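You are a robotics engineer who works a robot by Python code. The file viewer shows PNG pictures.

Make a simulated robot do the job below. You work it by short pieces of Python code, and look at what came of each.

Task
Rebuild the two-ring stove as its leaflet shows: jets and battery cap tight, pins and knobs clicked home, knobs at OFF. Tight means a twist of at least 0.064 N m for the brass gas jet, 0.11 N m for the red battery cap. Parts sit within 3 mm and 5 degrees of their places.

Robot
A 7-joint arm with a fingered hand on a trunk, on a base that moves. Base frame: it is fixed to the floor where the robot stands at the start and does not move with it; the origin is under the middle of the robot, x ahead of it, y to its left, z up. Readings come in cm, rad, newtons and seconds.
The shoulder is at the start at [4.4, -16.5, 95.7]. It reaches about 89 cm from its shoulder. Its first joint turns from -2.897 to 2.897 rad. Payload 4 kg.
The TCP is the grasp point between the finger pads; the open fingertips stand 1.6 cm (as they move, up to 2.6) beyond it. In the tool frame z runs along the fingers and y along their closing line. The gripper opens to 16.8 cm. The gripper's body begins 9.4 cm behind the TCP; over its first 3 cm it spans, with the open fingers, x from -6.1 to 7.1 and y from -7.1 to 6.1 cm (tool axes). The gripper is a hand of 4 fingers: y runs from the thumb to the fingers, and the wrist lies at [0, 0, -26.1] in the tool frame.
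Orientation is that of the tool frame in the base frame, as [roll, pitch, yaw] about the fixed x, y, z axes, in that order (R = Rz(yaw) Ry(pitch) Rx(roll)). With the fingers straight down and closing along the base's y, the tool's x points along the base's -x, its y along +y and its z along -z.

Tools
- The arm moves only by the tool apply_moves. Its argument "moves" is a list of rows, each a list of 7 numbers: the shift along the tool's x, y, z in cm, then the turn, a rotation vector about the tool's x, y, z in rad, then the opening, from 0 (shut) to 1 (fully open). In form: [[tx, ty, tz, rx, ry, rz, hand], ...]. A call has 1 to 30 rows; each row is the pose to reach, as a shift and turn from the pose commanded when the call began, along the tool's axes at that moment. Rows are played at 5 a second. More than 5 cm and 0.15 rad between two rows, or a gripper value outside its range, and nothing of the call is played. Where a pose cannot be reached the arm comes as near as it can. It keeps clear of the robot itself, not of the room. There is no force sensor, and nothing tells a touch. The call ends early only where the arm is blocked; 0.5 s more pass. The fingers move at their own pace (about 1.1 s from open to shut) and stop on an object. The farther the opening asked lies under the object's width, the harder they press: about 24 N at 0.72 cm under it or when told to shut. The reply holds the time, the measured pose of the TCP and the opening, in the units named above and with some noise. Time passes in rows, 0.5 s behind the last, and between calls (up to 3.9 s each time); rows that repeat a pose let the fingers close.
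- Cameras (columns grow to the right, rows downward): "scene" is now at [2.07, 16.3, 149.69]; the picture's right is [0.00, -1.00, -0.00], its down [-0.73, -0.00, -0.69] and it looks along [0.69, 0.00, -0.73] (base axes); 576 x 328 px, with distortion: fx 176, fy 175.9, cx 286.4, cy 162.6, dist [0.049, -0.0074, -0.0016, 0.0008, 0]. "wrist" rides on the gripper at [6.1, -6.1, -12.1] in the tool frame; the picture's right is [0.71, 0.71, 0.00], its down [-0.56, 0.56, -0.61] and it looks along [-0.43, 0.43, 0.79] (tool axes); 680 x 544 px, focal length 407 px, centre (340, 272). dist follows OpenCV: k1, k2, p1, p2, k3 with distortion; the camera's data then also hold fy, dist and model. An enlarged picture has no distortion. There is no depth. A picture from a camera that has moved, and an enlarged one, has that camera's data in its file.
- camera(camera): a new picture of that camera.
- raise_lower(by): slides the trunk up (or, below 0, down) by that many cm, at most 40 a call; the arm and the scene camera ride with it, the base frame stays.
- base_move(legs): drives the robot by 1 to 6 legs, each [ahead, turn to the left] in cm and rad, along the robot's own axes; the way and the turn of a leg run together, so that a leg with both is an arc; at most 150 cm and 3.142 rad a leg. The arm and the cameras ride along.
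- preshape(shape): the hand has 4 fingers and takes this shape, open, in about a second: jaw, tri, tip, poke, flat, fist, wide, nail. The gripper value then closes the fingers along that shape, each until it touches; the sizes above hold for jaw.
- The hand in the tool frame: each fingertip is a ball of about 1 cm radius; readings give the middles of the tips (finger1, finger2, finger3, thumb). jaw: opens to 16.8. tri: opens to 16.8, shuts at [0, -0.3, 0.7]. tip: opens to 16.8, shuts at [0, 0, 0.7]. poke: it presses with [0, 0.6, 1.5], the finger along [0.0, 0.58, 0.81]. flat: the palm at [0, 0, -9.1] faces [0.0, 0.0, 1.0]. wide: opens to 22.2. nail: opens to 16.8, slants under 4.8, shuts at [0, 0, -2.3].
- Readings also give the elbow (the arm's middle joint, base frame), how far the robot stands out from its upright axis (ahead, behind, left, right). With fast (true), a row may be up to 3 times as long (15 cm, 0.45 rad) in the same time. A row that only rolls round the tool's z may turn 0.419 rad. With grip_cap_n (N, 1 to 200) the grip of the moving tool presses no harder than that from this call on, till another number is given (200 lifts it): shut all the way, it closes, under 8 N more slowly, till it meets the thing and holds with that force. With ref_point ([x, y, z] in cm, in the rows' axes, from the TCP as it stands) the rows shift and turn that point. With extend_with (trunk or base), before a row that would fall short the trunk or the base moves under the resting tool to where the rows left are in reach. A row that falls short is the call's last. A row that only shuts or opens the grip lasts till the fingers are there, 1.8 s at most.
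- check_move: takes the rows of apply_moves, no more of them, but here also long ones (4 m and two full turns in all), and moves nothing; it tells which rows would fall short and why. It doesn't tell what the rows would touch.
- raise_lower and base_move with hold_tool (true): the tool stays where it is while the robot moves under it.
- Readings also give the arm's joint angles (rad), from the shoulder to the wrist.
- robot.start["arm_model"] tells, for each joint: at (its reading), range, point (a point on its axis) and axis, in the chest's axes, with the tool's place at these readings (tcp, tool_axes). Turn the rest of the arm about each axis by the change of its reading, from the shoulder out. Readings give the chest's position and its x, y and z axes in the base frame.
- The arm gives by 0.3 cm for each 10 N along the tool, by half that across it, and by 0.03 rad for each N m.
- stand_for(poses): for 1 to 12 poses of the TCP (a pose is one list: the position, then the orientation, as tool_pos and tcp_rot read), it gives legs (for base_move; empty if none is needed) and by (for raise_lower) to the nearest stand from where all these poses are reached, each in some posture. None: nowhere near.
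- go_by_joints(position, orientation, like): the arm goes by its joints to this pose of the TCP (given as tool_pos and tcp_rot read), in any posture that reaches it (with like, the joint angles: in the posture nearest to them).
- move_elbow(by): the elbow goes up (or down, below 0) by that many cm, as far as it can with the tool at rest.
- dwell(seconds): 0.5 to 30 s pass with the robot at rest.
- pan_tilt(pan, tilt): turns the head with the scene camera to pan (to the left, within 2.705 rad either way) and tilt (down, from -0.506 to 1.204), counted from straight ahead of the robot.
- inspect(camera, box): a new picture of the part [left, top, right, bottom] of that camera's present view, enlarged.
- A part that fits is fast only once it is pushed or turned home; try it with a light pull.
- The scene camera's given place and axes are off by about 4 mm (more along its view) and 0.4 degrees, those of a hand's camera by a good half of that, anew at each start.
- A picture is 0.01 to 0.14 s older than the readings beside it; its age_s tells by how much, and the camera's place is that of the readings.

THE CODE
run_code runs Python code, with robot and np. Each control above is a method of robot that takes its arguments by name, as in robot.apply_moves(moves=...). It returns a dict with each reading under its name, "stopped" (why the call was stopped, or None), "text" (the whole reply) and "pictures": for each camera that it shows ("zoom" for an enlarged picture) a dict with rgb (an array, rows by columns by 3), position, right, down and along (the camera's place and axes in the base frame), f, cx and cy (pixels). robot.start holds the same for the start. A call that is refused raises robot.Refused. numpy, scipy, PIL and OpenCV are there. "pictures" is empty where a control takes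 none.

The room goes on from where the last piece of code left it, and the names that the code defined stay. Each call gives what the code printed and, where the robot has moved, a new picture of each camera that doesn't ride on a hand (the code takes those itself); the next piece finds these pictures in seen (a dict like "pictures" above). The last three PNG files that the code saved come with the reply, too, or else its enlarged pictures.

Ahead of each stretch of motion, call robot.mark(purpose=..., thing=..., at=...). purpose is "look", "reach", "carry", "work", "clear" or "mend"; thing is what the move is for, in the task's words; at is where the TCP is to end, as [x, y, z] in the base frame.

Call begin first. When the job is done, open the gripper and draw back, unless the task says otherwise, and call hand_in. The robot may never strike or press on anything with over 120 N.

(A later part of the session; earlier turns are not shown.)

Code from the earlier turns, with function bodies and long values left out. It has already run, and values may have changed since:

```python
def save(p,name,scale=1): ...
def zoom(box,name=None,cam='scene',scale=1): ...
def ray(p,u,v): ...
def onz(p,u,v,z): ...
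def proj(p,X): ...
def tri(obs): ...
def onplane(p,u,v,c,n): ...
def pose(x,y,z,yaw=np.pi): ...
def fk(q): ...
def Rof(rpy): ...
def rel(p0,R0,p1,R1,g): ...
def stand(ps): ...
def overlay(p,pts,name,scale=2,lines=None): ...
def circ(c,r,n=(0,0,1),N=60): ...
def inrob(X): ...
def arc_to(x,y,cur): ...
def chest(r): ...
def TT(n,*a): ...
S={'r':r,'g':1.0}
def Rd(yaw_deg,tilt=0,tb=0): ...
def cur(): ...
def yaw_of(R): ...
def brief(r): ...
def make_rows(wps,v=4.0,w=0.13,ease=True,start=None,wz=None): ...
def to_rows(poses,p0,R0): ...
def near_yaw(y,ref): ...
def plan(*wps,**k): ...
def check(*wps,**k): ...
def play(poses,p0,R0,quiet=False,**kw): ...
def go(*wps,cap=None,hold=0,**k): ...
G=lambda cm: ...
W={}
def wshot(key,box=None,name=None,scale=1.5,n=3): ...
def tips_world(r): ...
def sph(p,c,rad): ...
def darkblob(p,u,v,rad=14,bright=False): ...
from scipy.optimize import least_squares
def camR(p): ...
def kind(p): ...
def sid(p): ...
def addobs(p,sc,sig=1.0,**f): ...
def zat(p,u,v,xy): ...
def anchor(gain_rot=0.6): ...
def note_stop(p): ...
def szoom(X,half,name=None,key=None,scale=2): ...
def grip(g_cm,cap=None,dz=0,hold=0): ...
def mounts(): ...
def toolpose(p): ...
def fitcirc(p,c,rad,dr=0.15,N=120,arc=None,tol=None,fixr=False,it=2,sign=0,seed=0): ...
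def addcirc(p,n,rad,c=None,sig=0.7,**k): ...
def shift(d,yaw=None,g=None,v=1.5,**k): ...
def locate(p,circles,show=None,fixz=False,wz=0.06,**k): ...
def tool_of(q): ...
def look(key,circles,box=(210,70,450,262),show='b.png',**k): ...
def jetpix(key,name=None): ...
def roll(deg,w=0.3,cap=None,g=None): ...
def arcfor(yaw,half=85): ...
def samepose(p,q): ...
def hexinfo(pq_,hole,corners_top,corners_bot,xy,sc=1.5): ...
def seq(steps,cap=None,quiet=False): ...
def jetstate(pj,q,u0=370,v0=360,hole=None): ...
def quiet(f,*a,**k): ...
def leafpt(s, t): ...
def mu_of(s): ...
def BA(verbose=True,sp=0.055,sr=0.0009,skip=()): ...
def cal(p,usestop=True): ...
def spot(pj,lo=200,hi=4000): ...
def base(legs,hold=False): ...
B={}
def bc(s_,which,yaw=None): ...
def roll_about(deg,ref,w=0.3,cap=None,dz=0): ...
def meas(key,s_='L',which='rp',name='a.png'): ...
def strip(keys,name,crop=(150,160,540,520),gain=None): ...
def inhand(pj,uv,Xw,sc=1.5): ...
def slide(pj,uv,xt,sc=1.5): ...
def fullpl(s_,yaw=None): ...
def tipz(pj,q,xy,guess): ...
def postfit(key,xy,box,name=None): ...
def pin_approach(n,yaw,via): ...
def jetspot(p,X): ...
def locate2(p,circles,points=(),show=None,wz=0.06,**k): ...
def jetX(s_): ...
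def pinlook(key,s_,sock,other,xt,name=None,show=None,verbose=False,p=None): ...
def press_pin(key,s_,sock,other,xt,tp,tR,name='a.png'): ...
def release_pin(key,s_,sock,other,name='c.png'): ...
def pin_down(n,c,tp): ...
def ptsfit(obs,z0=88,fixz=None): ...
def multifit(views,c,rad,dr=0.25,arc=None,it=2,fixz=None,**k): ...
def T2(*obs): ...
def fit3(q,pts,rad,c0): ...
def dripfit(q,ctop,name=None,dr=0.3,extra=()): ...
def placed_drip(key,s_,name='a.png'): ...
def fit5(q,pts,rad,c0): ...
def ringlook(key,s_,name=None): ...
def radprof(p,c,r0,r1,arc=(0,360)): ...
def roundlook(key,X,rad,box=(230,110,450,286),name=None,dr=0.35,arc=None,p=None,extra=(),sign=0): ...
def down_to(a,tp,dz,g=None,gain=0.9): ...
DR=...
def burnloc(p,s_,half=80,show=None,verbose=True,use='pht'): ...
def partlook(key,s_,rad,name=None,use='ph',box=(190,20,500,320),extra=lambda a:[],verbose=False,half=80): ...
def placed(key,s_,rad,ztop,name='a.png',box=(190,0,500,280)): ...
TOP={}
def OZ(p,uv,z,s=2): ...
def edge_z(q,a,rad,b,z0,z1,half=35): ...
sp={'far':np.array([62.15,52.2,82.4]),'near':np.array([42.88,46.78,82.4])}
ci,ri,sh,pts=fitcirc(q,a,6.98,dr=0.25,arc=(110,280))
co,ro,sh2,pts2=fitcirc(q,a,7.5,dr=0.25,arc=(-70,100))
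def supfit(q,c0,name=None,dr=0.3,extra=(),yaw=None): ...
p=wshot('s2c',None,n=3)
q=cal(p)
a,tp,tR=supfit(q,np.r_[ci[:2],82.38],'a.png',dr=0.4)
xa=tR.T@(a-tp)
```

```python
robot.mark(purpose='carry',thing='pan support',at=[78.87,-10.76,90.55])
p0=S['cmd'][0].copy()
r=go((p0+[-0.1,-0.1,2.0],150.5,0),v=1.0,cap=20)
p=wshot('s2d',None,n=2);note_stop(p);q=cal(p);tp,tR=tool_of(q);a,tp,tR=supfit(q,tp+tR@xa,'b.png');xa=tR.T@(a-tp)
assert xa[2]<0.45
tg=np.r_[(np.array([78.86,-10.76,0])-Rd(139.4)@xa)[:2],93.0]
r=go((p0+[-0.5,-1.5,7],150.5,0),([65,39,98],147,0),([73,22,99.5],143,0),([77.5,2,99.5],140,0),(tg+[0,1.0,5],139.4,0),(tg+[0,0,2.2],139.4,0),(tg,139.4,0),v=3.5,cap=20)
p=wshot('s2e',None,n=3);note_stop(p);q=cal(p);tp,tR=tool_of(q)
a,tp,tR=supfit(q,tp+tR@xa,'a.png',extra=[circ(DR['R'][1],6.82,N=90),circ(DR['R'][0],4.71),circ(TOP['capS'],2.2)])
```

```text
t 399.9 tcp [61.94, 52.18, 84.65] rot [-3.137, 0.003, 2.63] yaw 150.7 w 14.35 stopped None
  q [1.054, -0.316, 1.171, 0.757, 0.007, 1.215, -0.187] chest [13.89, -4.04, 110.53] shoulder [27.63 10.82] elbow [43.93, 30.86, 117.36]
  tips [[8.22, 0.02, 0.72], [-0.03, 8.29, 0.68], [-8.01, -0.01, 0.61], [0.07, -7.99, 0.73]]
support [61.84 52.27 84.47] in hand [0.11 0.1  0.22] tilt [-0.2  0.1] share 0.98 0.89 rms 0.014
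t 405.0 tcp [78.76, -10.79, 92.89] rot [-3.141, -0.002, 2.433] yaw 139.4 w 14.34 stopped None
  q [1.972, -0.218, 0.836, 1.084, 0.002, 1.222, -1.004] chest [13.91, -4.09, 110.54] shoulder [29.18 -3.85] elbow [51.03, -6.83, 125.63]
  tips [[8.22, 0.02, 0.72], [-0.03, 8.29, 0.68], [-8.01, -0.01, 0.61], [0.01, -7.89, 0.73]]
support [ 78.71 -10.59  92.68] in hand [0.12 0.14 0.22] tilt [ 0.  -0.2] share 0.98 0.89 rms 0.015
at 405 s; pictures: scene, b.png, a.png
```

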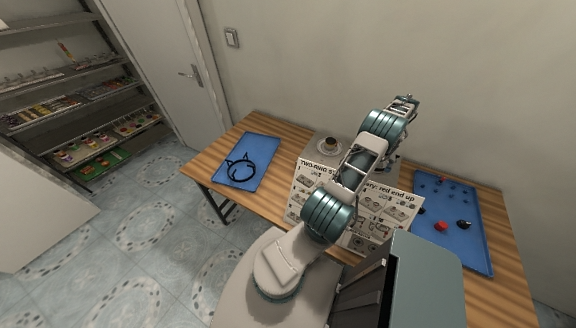

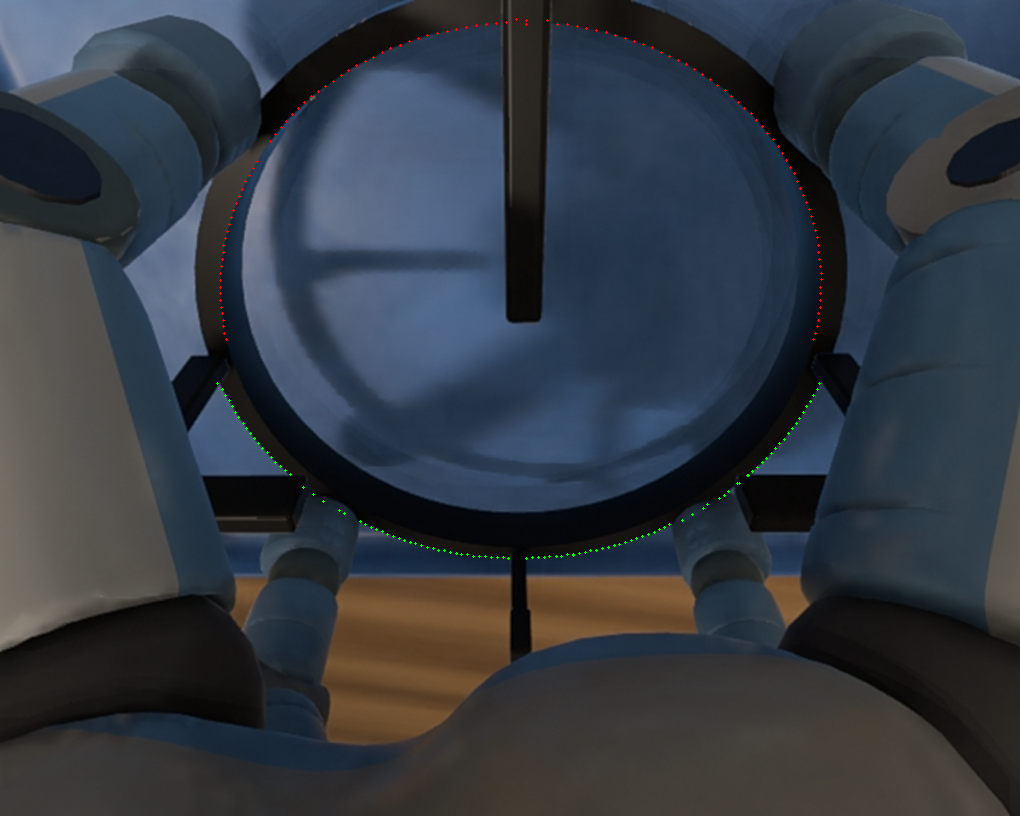

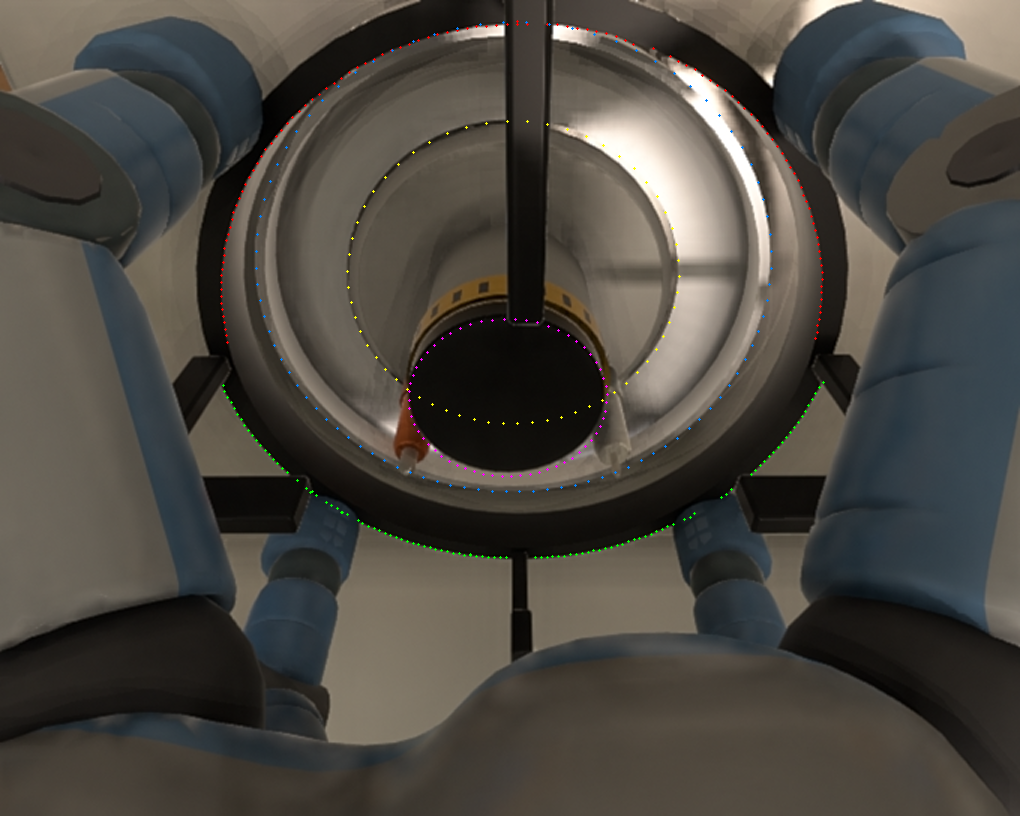

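```python
def suplook(key,s_,name=None,p=None,show=None):
    if p is None: p=wshot(key,None,n=3);note_stop(p)
    b=S['yaw']+45
    cs=[(DR[s_][0],4.71,dict(fixr=True,dr=0.2,arc=(b-125,b+125))),(np.r_[B[s_]['h'][:2]+[0.005,-0.02],89.38],4.299,dict(fixr=True,dr=0.15,arc=(b-110,b+110)))]
    q=locate2(p,cs,show=show);tp,tR=tool_of(q)
    a,tp,tR=supfit(q,tp+tR@xa,name,extra=[circ(DR[s_][1],6.82,N=90),circ(DR[s_][0],4.71)],dr=0.2)
    e=a-np.r_[(DR[s_][0][:2]+DR[s_][1][:2])/2,DR[s_][1][2]];print('support-drip',e.round(3),'act-cmd',(tp-S['cmd'][0]).round(2));return e
xa=np.array([0.12,0.14,0.22])
e=suplook('s2e','R','a.png',p=W['s2e'],show='b.png')
```

```text
circ [ 78.83 -10.75  89.18] d [-0.04 -0.05] r 4.706/4.710 share 0.85
   circ [ 78.9  -10.78  89.38] d [-0.06 -0.06] r 4.295/4.299 share 1.06
   shift [0.045, 0.05, 0.013]
support [ 78.75 -10.54  92.69] in hand [0.12 0.15 0.22] tilt [ 0.  -0.2] share 0.97 0.89 rms 0.014
support-drip [-0.07  0.21  2.38] act-cmd [-0.12  0.18 -0.09]
at 405 s; pictures: b.png, a.png
```

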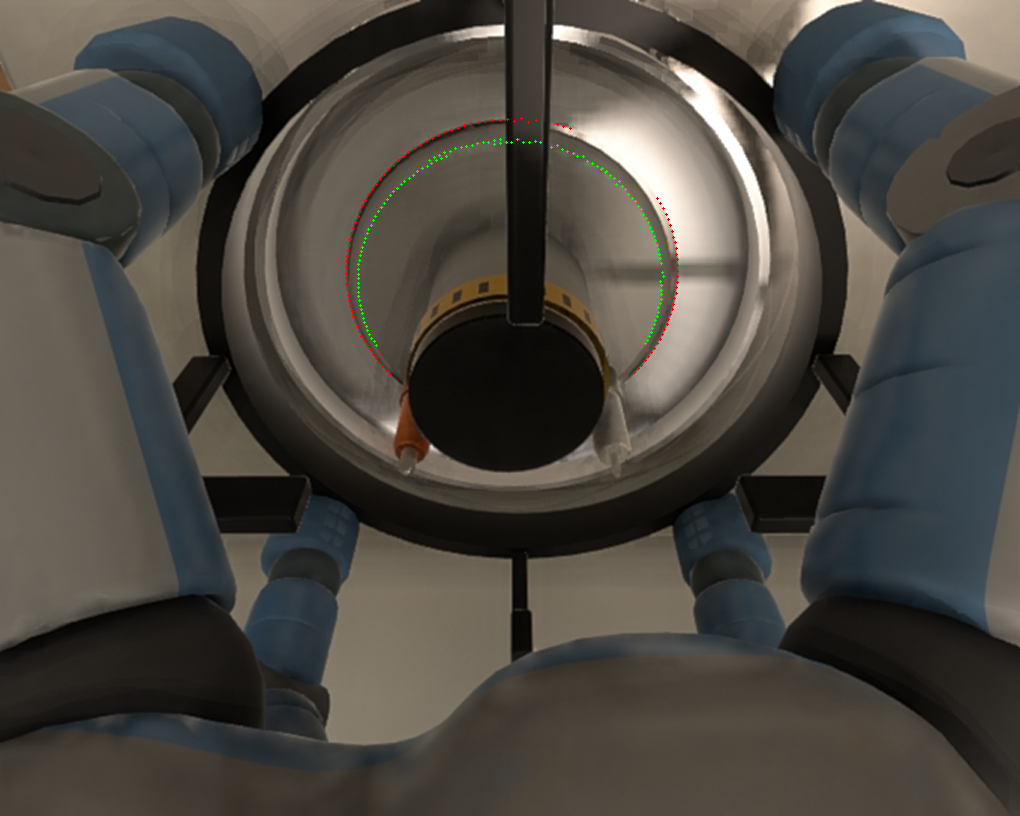

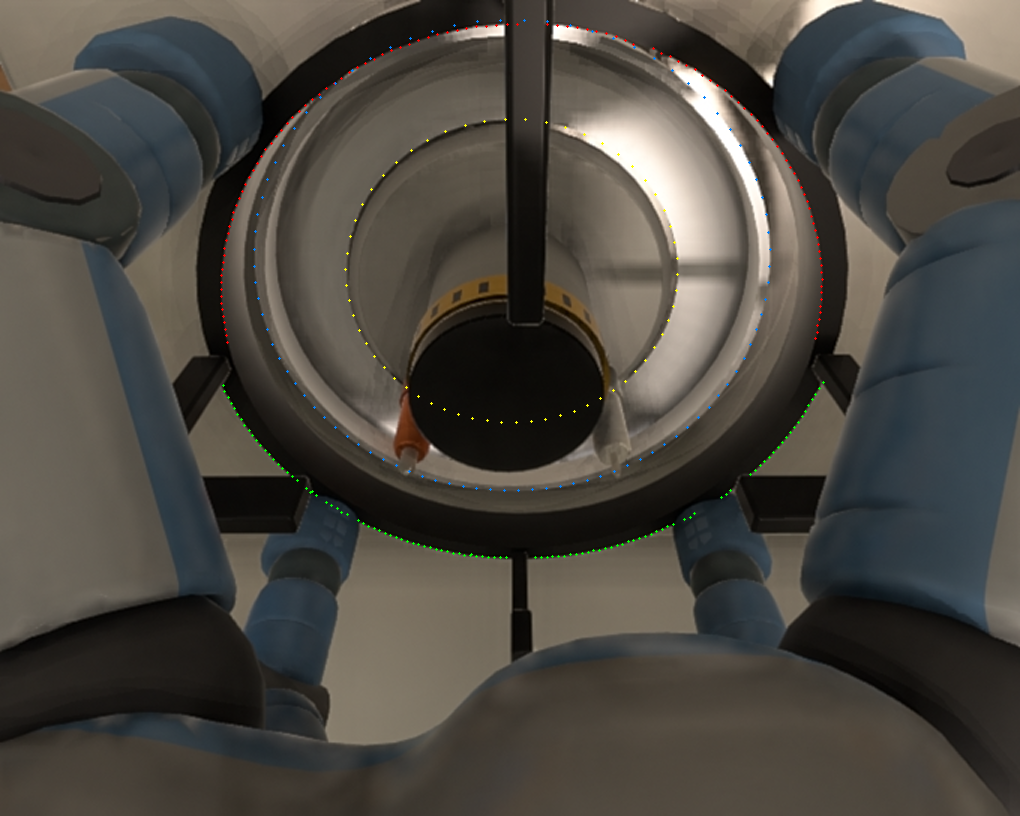

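```python
r=seq([('d',[-e[0]*0.9+0.02,-e[1]*0.8,-0.3],0.5),('d',[0,0,1.7-e[2]+0.3],0.5)],cap=20,quiet=True)
e=suplook('s2f','R','b.png')
if np.hypot(*e[:2])<0.12:
    r=seq([('d',[-e[0]*0.5,-e[1]*0.5,-0.35],0.35),('d',[0,0,-e[2]+0.35-0.03],0.4)],cap=20)
    e=suplook('s2g','R','a.png')
```

```text
circ [ 78.83 -10.75  89.18] d [ 0.04 -0.01] r 4.707/4.710 share 0.82
   circ [ 78.9  -10.78  89.38] d [ 0.03 -0.02] r 4.294/4.299 share 1.00
   shift [-0.041, 0.011, 0.012]
support [ 78.82 -10.75  92.19] in hand [0.12 0.14 0.22] tilt [-0.1 -0.2] share 1.03 0.89 rms 0.016
support-drip [-0.    0.01  1.88] act-cmd [-0.14  0.15  0.08]
t 407.6 tcp [78.92, -11.0, 90.72] rot [-3.141, 0.003, 2.434] yaw 139.5 w 14.31 stopped None
  q [1.97, -0.211, 0.878, 1.093, 0.007, 1.171, -1.011] chest [13.83, -4.08, 110.55] shoulder [29.12 -3.82] elbow [51.37, -6.9, 124.74]
  tips [[8.22, 0.02, 0.72], [-0.03, 8.29, 0.68], [-8.01, -0.01, 0.61], [0.0, -7.94, 0.72]]
   circ [ 78.83 -10.75  89.18] d [0.02 0.02] r 4.717/4.710 share 0.93
   circ [ 78.9  -10.78  89.38] d [0.01 0.01] r 4.303/4.299 share 1.02
   shift [-0.003, -0.016, -0.021]
support [ 78.92 -10.86  90.53] in hand [0.1  0.13 0.19] tilt [-0.3 -0.1] share 0.94 0.91 rms 0.022
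support-drip [ 0.1  -0.11  0.22] act-cmd [-0.05  0.05  0.3 ]
at 408 s; pictures: scene, b.png, a.png
```

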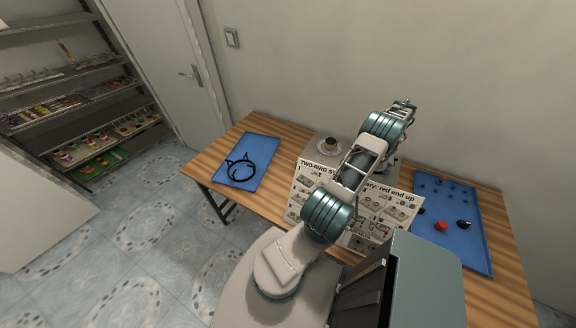

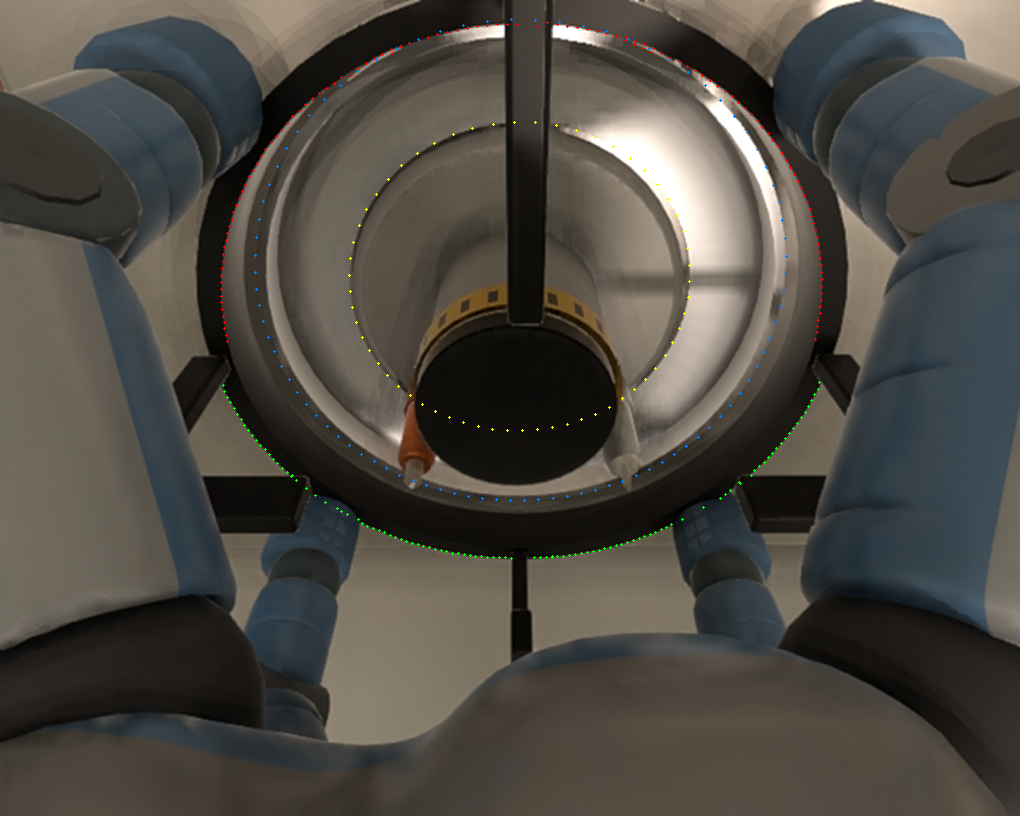

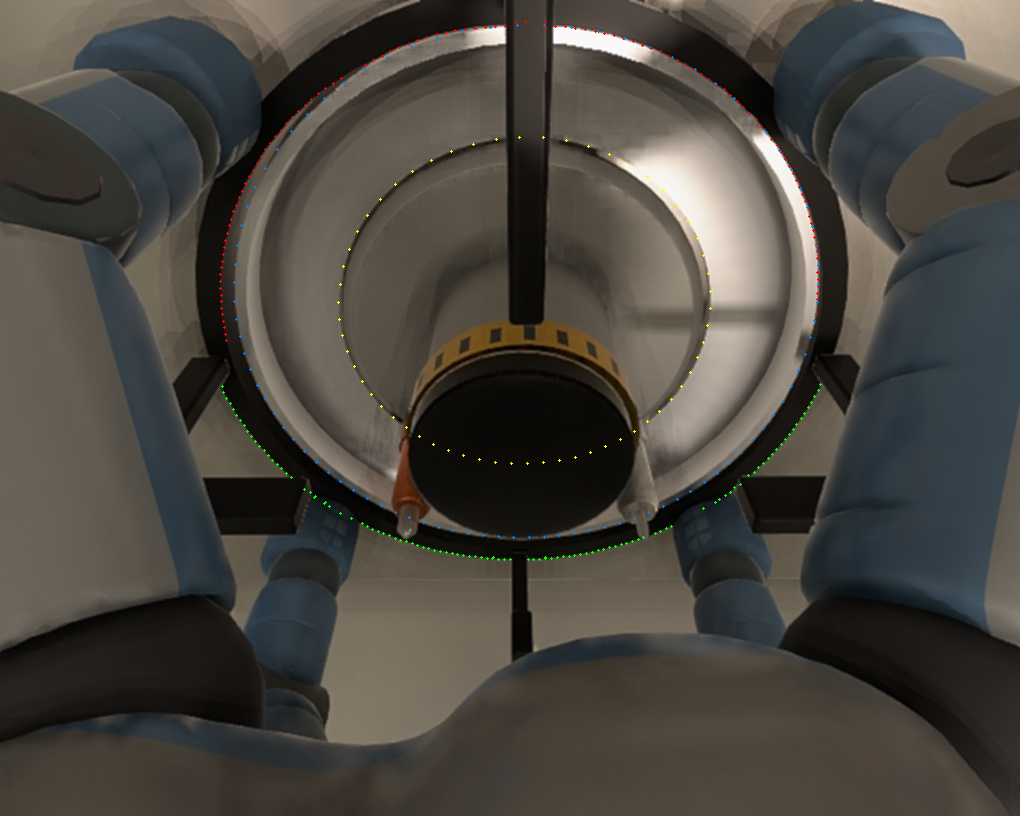

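```python
robot.mark(purpose='clear',thing='pan support',at=[78.9,-10.9,98.5])
r=seq([('d',[0,0,0.18]),('g',16.5),('d',[0,0,7.9],2.2)],cap=20,quiet=True)
def placed_sup(key,s_,name='c.png'):
    p=wshot(key,None,n=3);note_stop(p);b=S['yaw']+45
    q=quiet(locate2,p,[(DR[s_][0],4.71,dict(fixr=True,dr=0.2,arc=(b-125,b+125))),(np.r_[B[s_]['h'][:2]+[0.005,-0.02],89.38],4.299,dict(fixr=True,dr=0.15,arc=(b-110,b+110)))])
    c0=np.r_[B[s_]['h'][:2],90.5]
    c,rr,sh,pts=fitcirc(q,c0,7.49,dr=0.3,fixr=True,arc=(b+70,b+290));a,e=fit3(q,pts,7.49,c)
    print('support',a.round(2),'off',(a-B[s_]['h']).round(2),'share %.2f'%sh,'tilt',fit5(q,pts,7.49,a)[1].round(1))
    arms=[np.array([a+[r_*np.cos(t),r_*np.sin(t),5.15] for r_ in np.arange(4.0,8.5,0.4)]) for t in np.radians(4.39+90*np.arange(4))]
    overlay(q,[pts,np.vstack(arms)],name,1.5);return a
TOP['supR']=placed_sup('s2p','R')
robot.mark(purpose='reach',thing='pan support',at=[42.9,46.8,82.7])
r=go(([78,-5,99.5],140,G(16.6)),([73,18,99.5],143,G(16.8)),([61,36,98],147,G(16.8)),([45,45.8,94.5],150.5,G(16.8)),([42.9,46.8,88.5],150.5,G(16.8)))
p=wshot('s1a',None,n=3);note_stop(p);q=cal(p);a,tp,tR=supfit(q,sp['near']+[0,0,0.05],'a.png',dr=0.4)
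```

```text
support [ 78.94 -10.85  90.54] off [ 0.05 -0.09  0.12] share 0.93 tilt [-0.3  0.1]
t 414.5 tcp [42.79, 47.1, 88.06] rot [-3.139, 0.003, 2.622] yaw 150.2 w 16.73 stopped None
  q [1.25, -0.873, 0.588, 1.705, 0.005, 0.85, 0.183] chest [13.86, -4.07, 110.55] shoulder [29.06  7.89] elbow [34.82, 24.54, 130.2]
  tips [[9.39, 0.02, 0.73], [0.08, 9.31, 0.73], [-9.36, 0.02, 0.71], [0.03, -9.23, 0.63]]
support [42.99 46.8  82.38] in hand [-0.25 -0.07  5.7 ] tilt [-0.1  0.2] share 0.85 0.88 rms 0.016
at 414 s; pictures: scene, c.png, a.png
```

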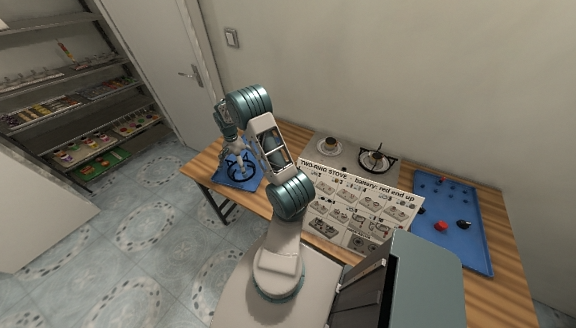

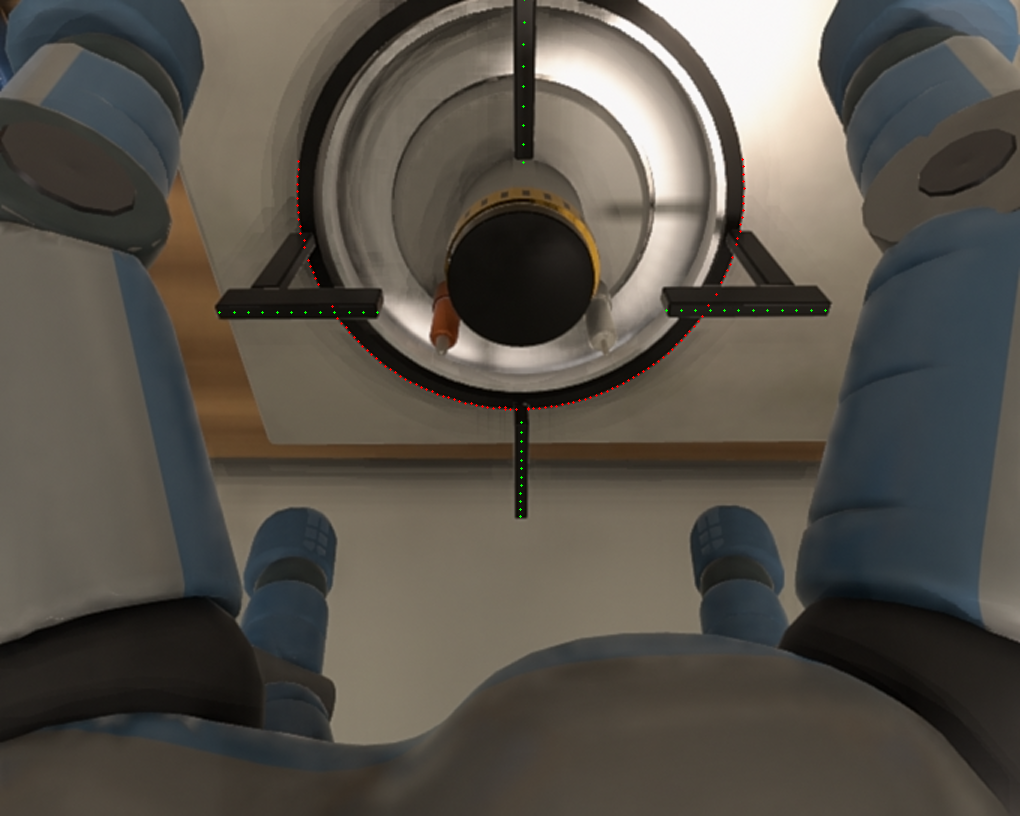

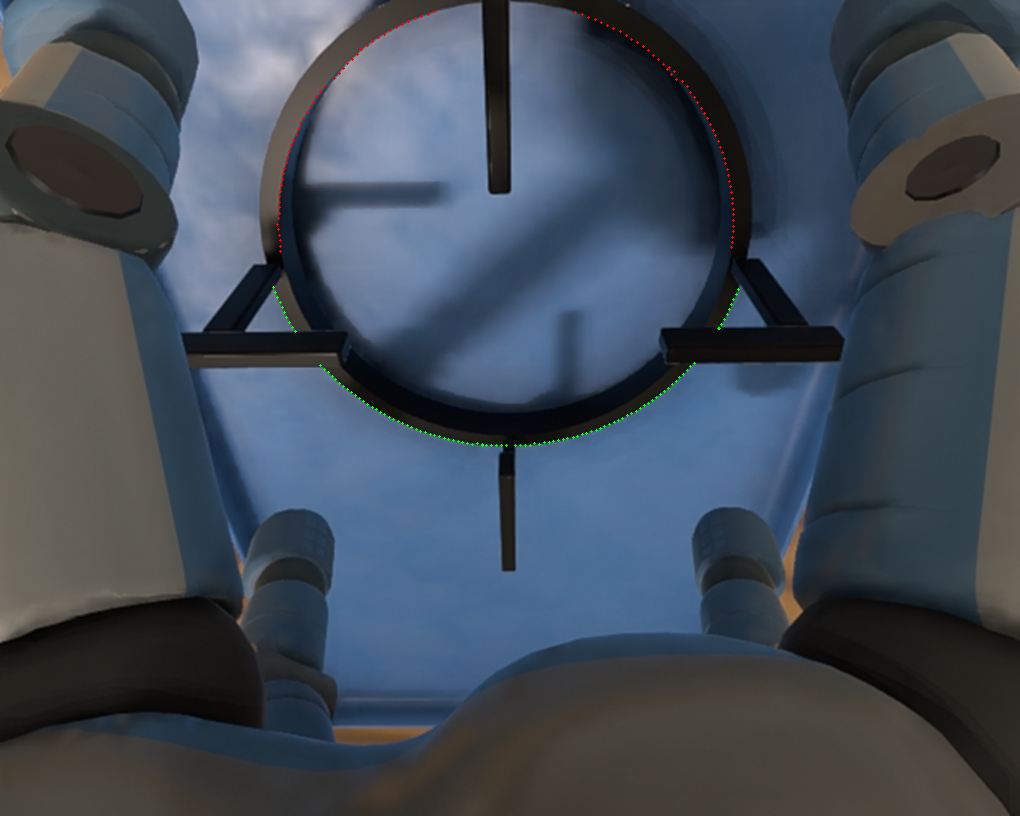

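```python
down_to(a,tp,0.35,gain=0.7)
p=wshot('s1b',None,n=3);note_stop(p);q=cal(p);a,tp,tR=supfit(q,a,dr=0.35)
d=a-tp+[0,0,0.25];print(d);assert np.linalg.norm(d)<0.5
r=seq(([('d',[d[0]*0.7,d[1]*0.7,d[2]])] if np.linalg.norm(d)>0.13 else [])+[('g',0),('h',1)],cap=20)
p=wshot('s1c',None,n=3);note_stop(p);q=cal(p);a,tp,tR=supfit(q,a,'a.png',dr=0.4);xa=tR.T@(a-tp)
```

```text
t 415.9 tcp [43.14, 46.74, 83.02] rot [-3.141, 0.003, 2.622] yaw 150.2 w 16.73 stopped None
  q [1.244, -0.855, 0.702, 1.719, 0.003, 0.721, 0.173] chest [13.86, -4.08, 110.55] shoulder [29.02  7.97] elbow [35.57, 26.86, 128.17]
  tips [[9.39, 0.02, 0.73], [0.08, 9.31, 0.73], [-9.36, 0.02, 0.71], [0.03, -9.23, 0.63]]
support [42.9  46.74 82.46] in hand [ 0.18 -0.12  0.63] tilt [-0.1  0.1] share 0.88 0.98 rms 0.015
[-0.22 -0.02 -0.38]
t 417.6 tcp [42.89, 46.7, 82.53] rot [-3.14, 0.004, 2.621] yaw 150.2 w 14.66 stopped None
  q [1.244, -0.857, 0.709, 1.726, 0.005, 0.707, 0.176] chest [13.86, -4.08, 110.55] shoulder [29.03  7.97] elbow [35.75, 26.81, 128.22]
  tips [[8.3, -0.03, 0.7], [-0.06, 8.1, 0.67], [-8.06, -0.04, 0.77], [-0.06, -8.08, 0.66]]
support [42.76 46.73 82.41] in hand [ 0.15 -0.03  0.21] tilt [-0.1  0.2] share 0.94 0.86 rms 0.014
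at 418 s; pictures: scene, a.png
```

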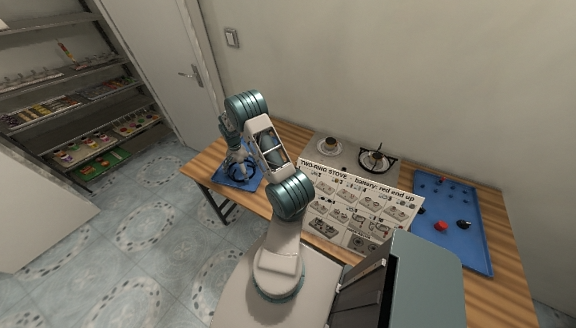

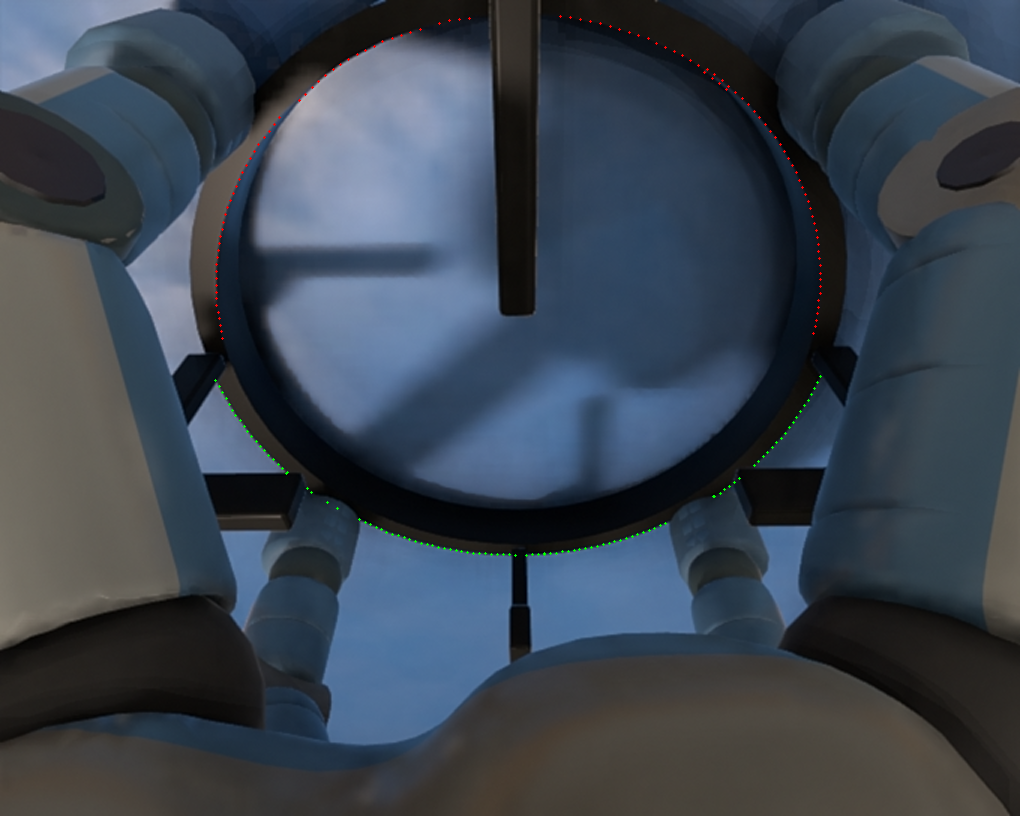

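```python
robot.mark(purpose='carry',thing='pan support',at=[77.1,12.17,90.7])
p0=S['cmd'][0].copy();yw=138.7
tg=np.r_[(np.array([77.08,12.19,0])-Rd(yw)@xa)[:2],93.0]
r=go((p0+[0,0,1.5],150.5,0),(p0+[0.8,-0.2,6],150.5,0),([54,43,96.5],148,0),([68,30,99],143,0),([76,16,99],139.5,0),(tg+[0,0.2,4.0],yw,0),(tg+[0,0,2.0],yw,0),(tg,yw,0),v=3.5,cap=20)
e=suplook('s1e','L','a.png')
```

```text
t 422.2 tcp [77.23, 12.51, 92.76] rot [-3.137, 0.009, 2.416] yaw 138.4 w 14.56 stopped None
  q [1.728, -0.374, 0.775, 1.203, 0.019, 1.164, -0.599] chest [14.03, -3.94, 110.55] shoulder [30.24  0.22] elbow [50.34, 5.5, 126.66]
  tips [[8.3, -0.03, 0.7], [-0.06, 8.1, 0.67], [-7.9, 0.01, 0.75], [-0.06, -8.08, 0.66]]
   circ [77.08 12.2  89.15] d [-0.02 -0.09] r 4.713/4.710 share 0.92
   circ [77.13 12.13 89.38] d [-0.03 -0.07] r 4.310/4.299 share 0.88
   shift [0.036, 0.082, -0.026]
support [77.17 12.68 92.48] in hand [ 0.15 -0.01  0.23] tilt [0.  0.5] share 1.01 0.89 rms 0.022
support-drip [0.1  0.48 2.19] act-cmd [ 0.07  0.48 -0.28]
at 422 s; pictures: scene, a.png
```

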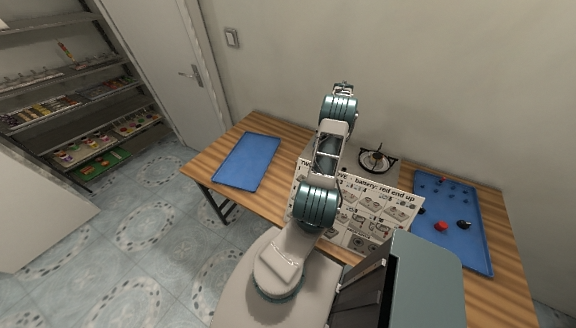

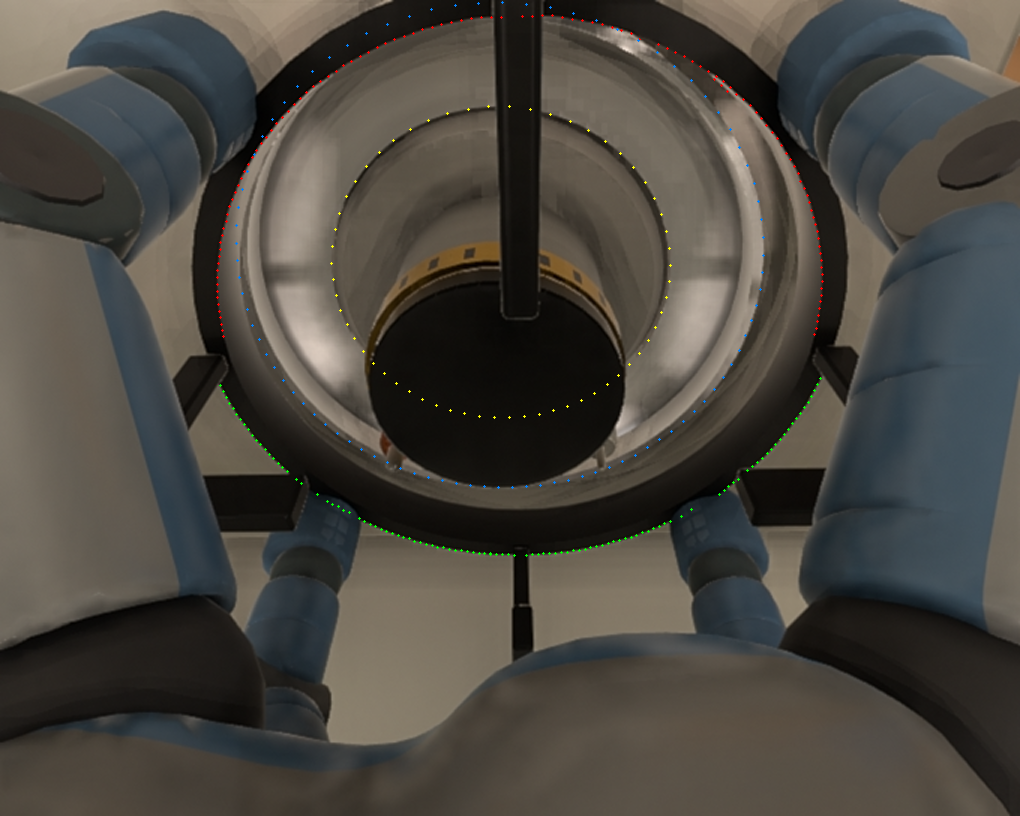

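```python
r=seq([('d',[-e[0]*0.7,-e[1]*0.85,-0.15],0.3),('d',[0,0,-0.15],0.5)],cap=20,quiet=True)
e=suplook('s1f','L','b.png')
if np.hypot(*e[:2])<0.13:
    r=seq([('d',[-e[0]*0.6,-e[1]*0.6,-0.35],0.35),('d',[0,0,0.2-e[2]+0.35-0.06],0.4)],cap=20)
    e=suplook('s1g','L','a.png')
```

```text
circ [77.08 12.2  89.15] d [-0.04  0.08] r 4.713/4.710 share 0.94
   circ [77.13 12.13 89.38] d [-0.06  0.09] r 4.304/4.299 share 0.85
   shift [0.058, -0.079, -0.016]
support [77.07 12.02 92.45] in hand [0.16 0.   0.23] tilt [0.1 0.3] share 1.02 0.97 rms 0.018
support-drip [ 0.   -0.18  2.16] act-cmd [ 0.05  0.21 -0.02]
at 423 s; pictures: scene, b.png
```

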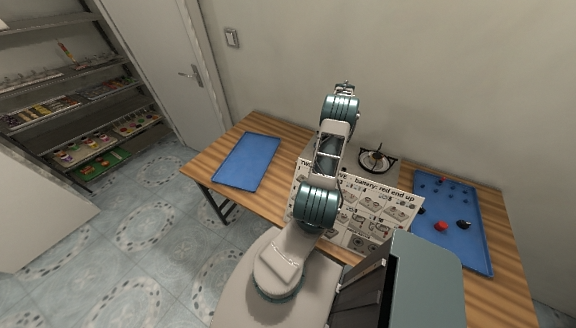

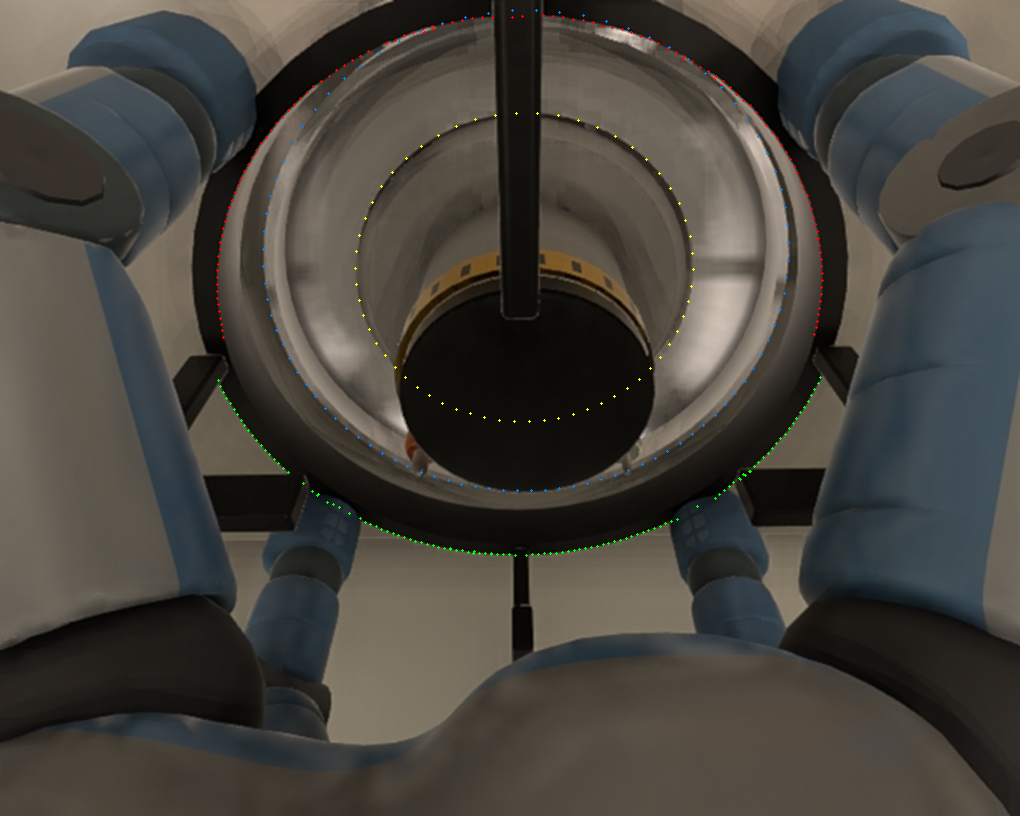

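```python
r=seq([('d',[0.02,0.17,-0.2],0.3),('d',[0,0,-0.25],0.5)],cap=20,quiet=True)
e=suplook('s1f2','L','b.png')
if np.hypot(*e[:2])<0.13:
    r=seq([('d',[-e[0]*0.6,-e[1]*0.6,-0.35],0.35),('d',[0,0,0.2-e[2]+0.35-0.06],0.4)],cap=20)
    e=suplook('s1g','L','a.png')
```

```text
circ [77.08 12.2  89.15] d [-0.08 -0.04] r 4.711/4.710 share 0.93
   circ [77.13 12.13 89.38] d [-0.09 -0.03] r 4.306/4.299 share 0.92
   shift [0.093, 0.036, -0.014]
support [77.09 12.11 91.99] in hand [0.16 0.   0.24] tilt [0.1 0.3] share 1.06 0.97 rms 0.019
support-drip [ 0.02 -0.09  1.7 ] act-cmd [ 0.04  0.13 -0.03]
t 425.9 tcp [77.12, 12.04, 90.73] rot [-3.141, 0.005, 2.414] yaw 138.3 w 14.55 stopped None
  q [1.737, -0.374, 0.794, 1.241, 0.01, 1.105, -0.6] chest [13.81, -4.02, 110.57] shoulder [30.   -0.01] elbow [50.89, 5.2, 126.24]
  tips [[8.3, -0.03, 0.7], [-0.06, 8.1, 0.67], [-7.9, 0.01, 0.75], [-0.06, -8.08, 0.66]]
   circ [77.08 12.2  89.15] d [-0.07  0.03] r 4.698/4.710 share 0.97
   circ [77.13 12.13 89.38] d [-0.05 -0.01] r 4.331/4.299 share 0.85
   shift [0.076, -0.012, -0.013]
support [77.14 12.12 90.46] in hand [0.17 0.02 0.22] tilt [-0.   0.1] share 0.97 0.87 rms 0.015
support-drip [ 0.07 -0.08  0.17] act-cmd [ 0.1   0.07 -0.02]
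at 426 s; pictures: scene, b.png, a.png
```

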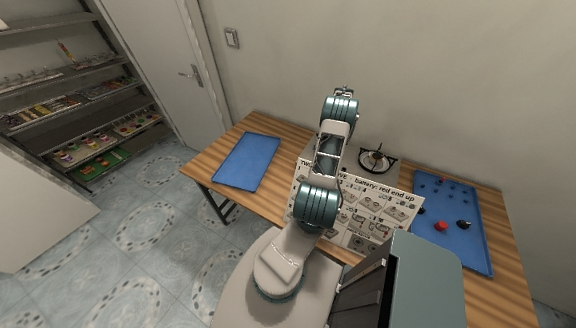

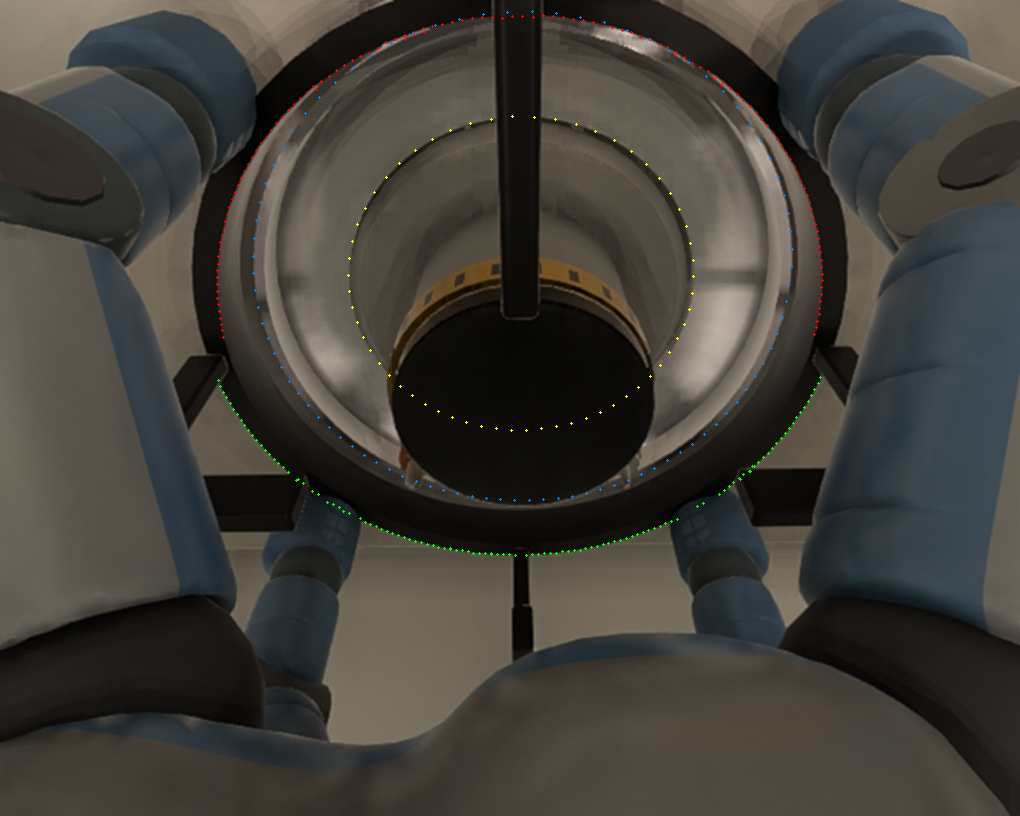

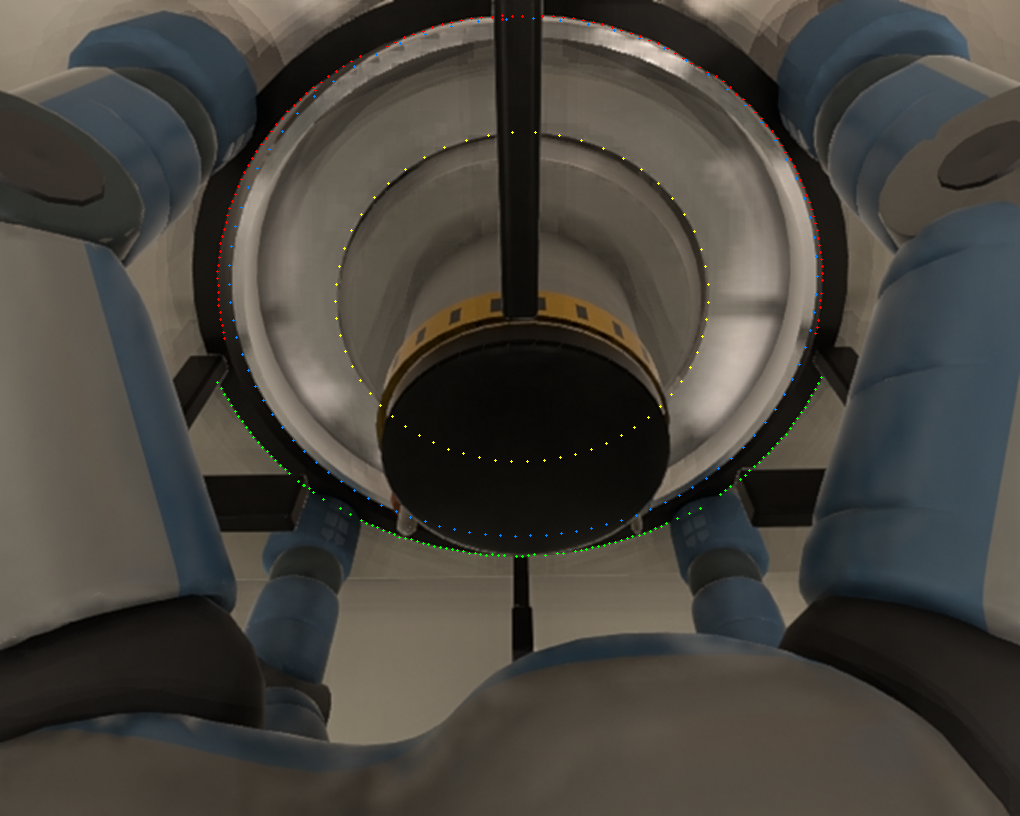

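```python
robot.mark(purpose='clear',thing='pan support',at=[77.1,12.1,98.8])
r=seq([('g',16.5),('d',[0,0,8.1],2.2)],cap=20,quiet=True)
TOP['supL']=placed_sup('s1p','L')
szoom([64.07,-0.45,91],9,'a.png','well_S',scale=2)
szoom([76,-11,92],22,'b.png','RB_S',scale=2)
```

```text
support [77.17 12.13 90.5 ] off [ 0.04 -0.02  0.08] share 0.93 tilt [-0.2  0.3]
at 428 s; pictures: scene, c.png, a.png, b.png
```

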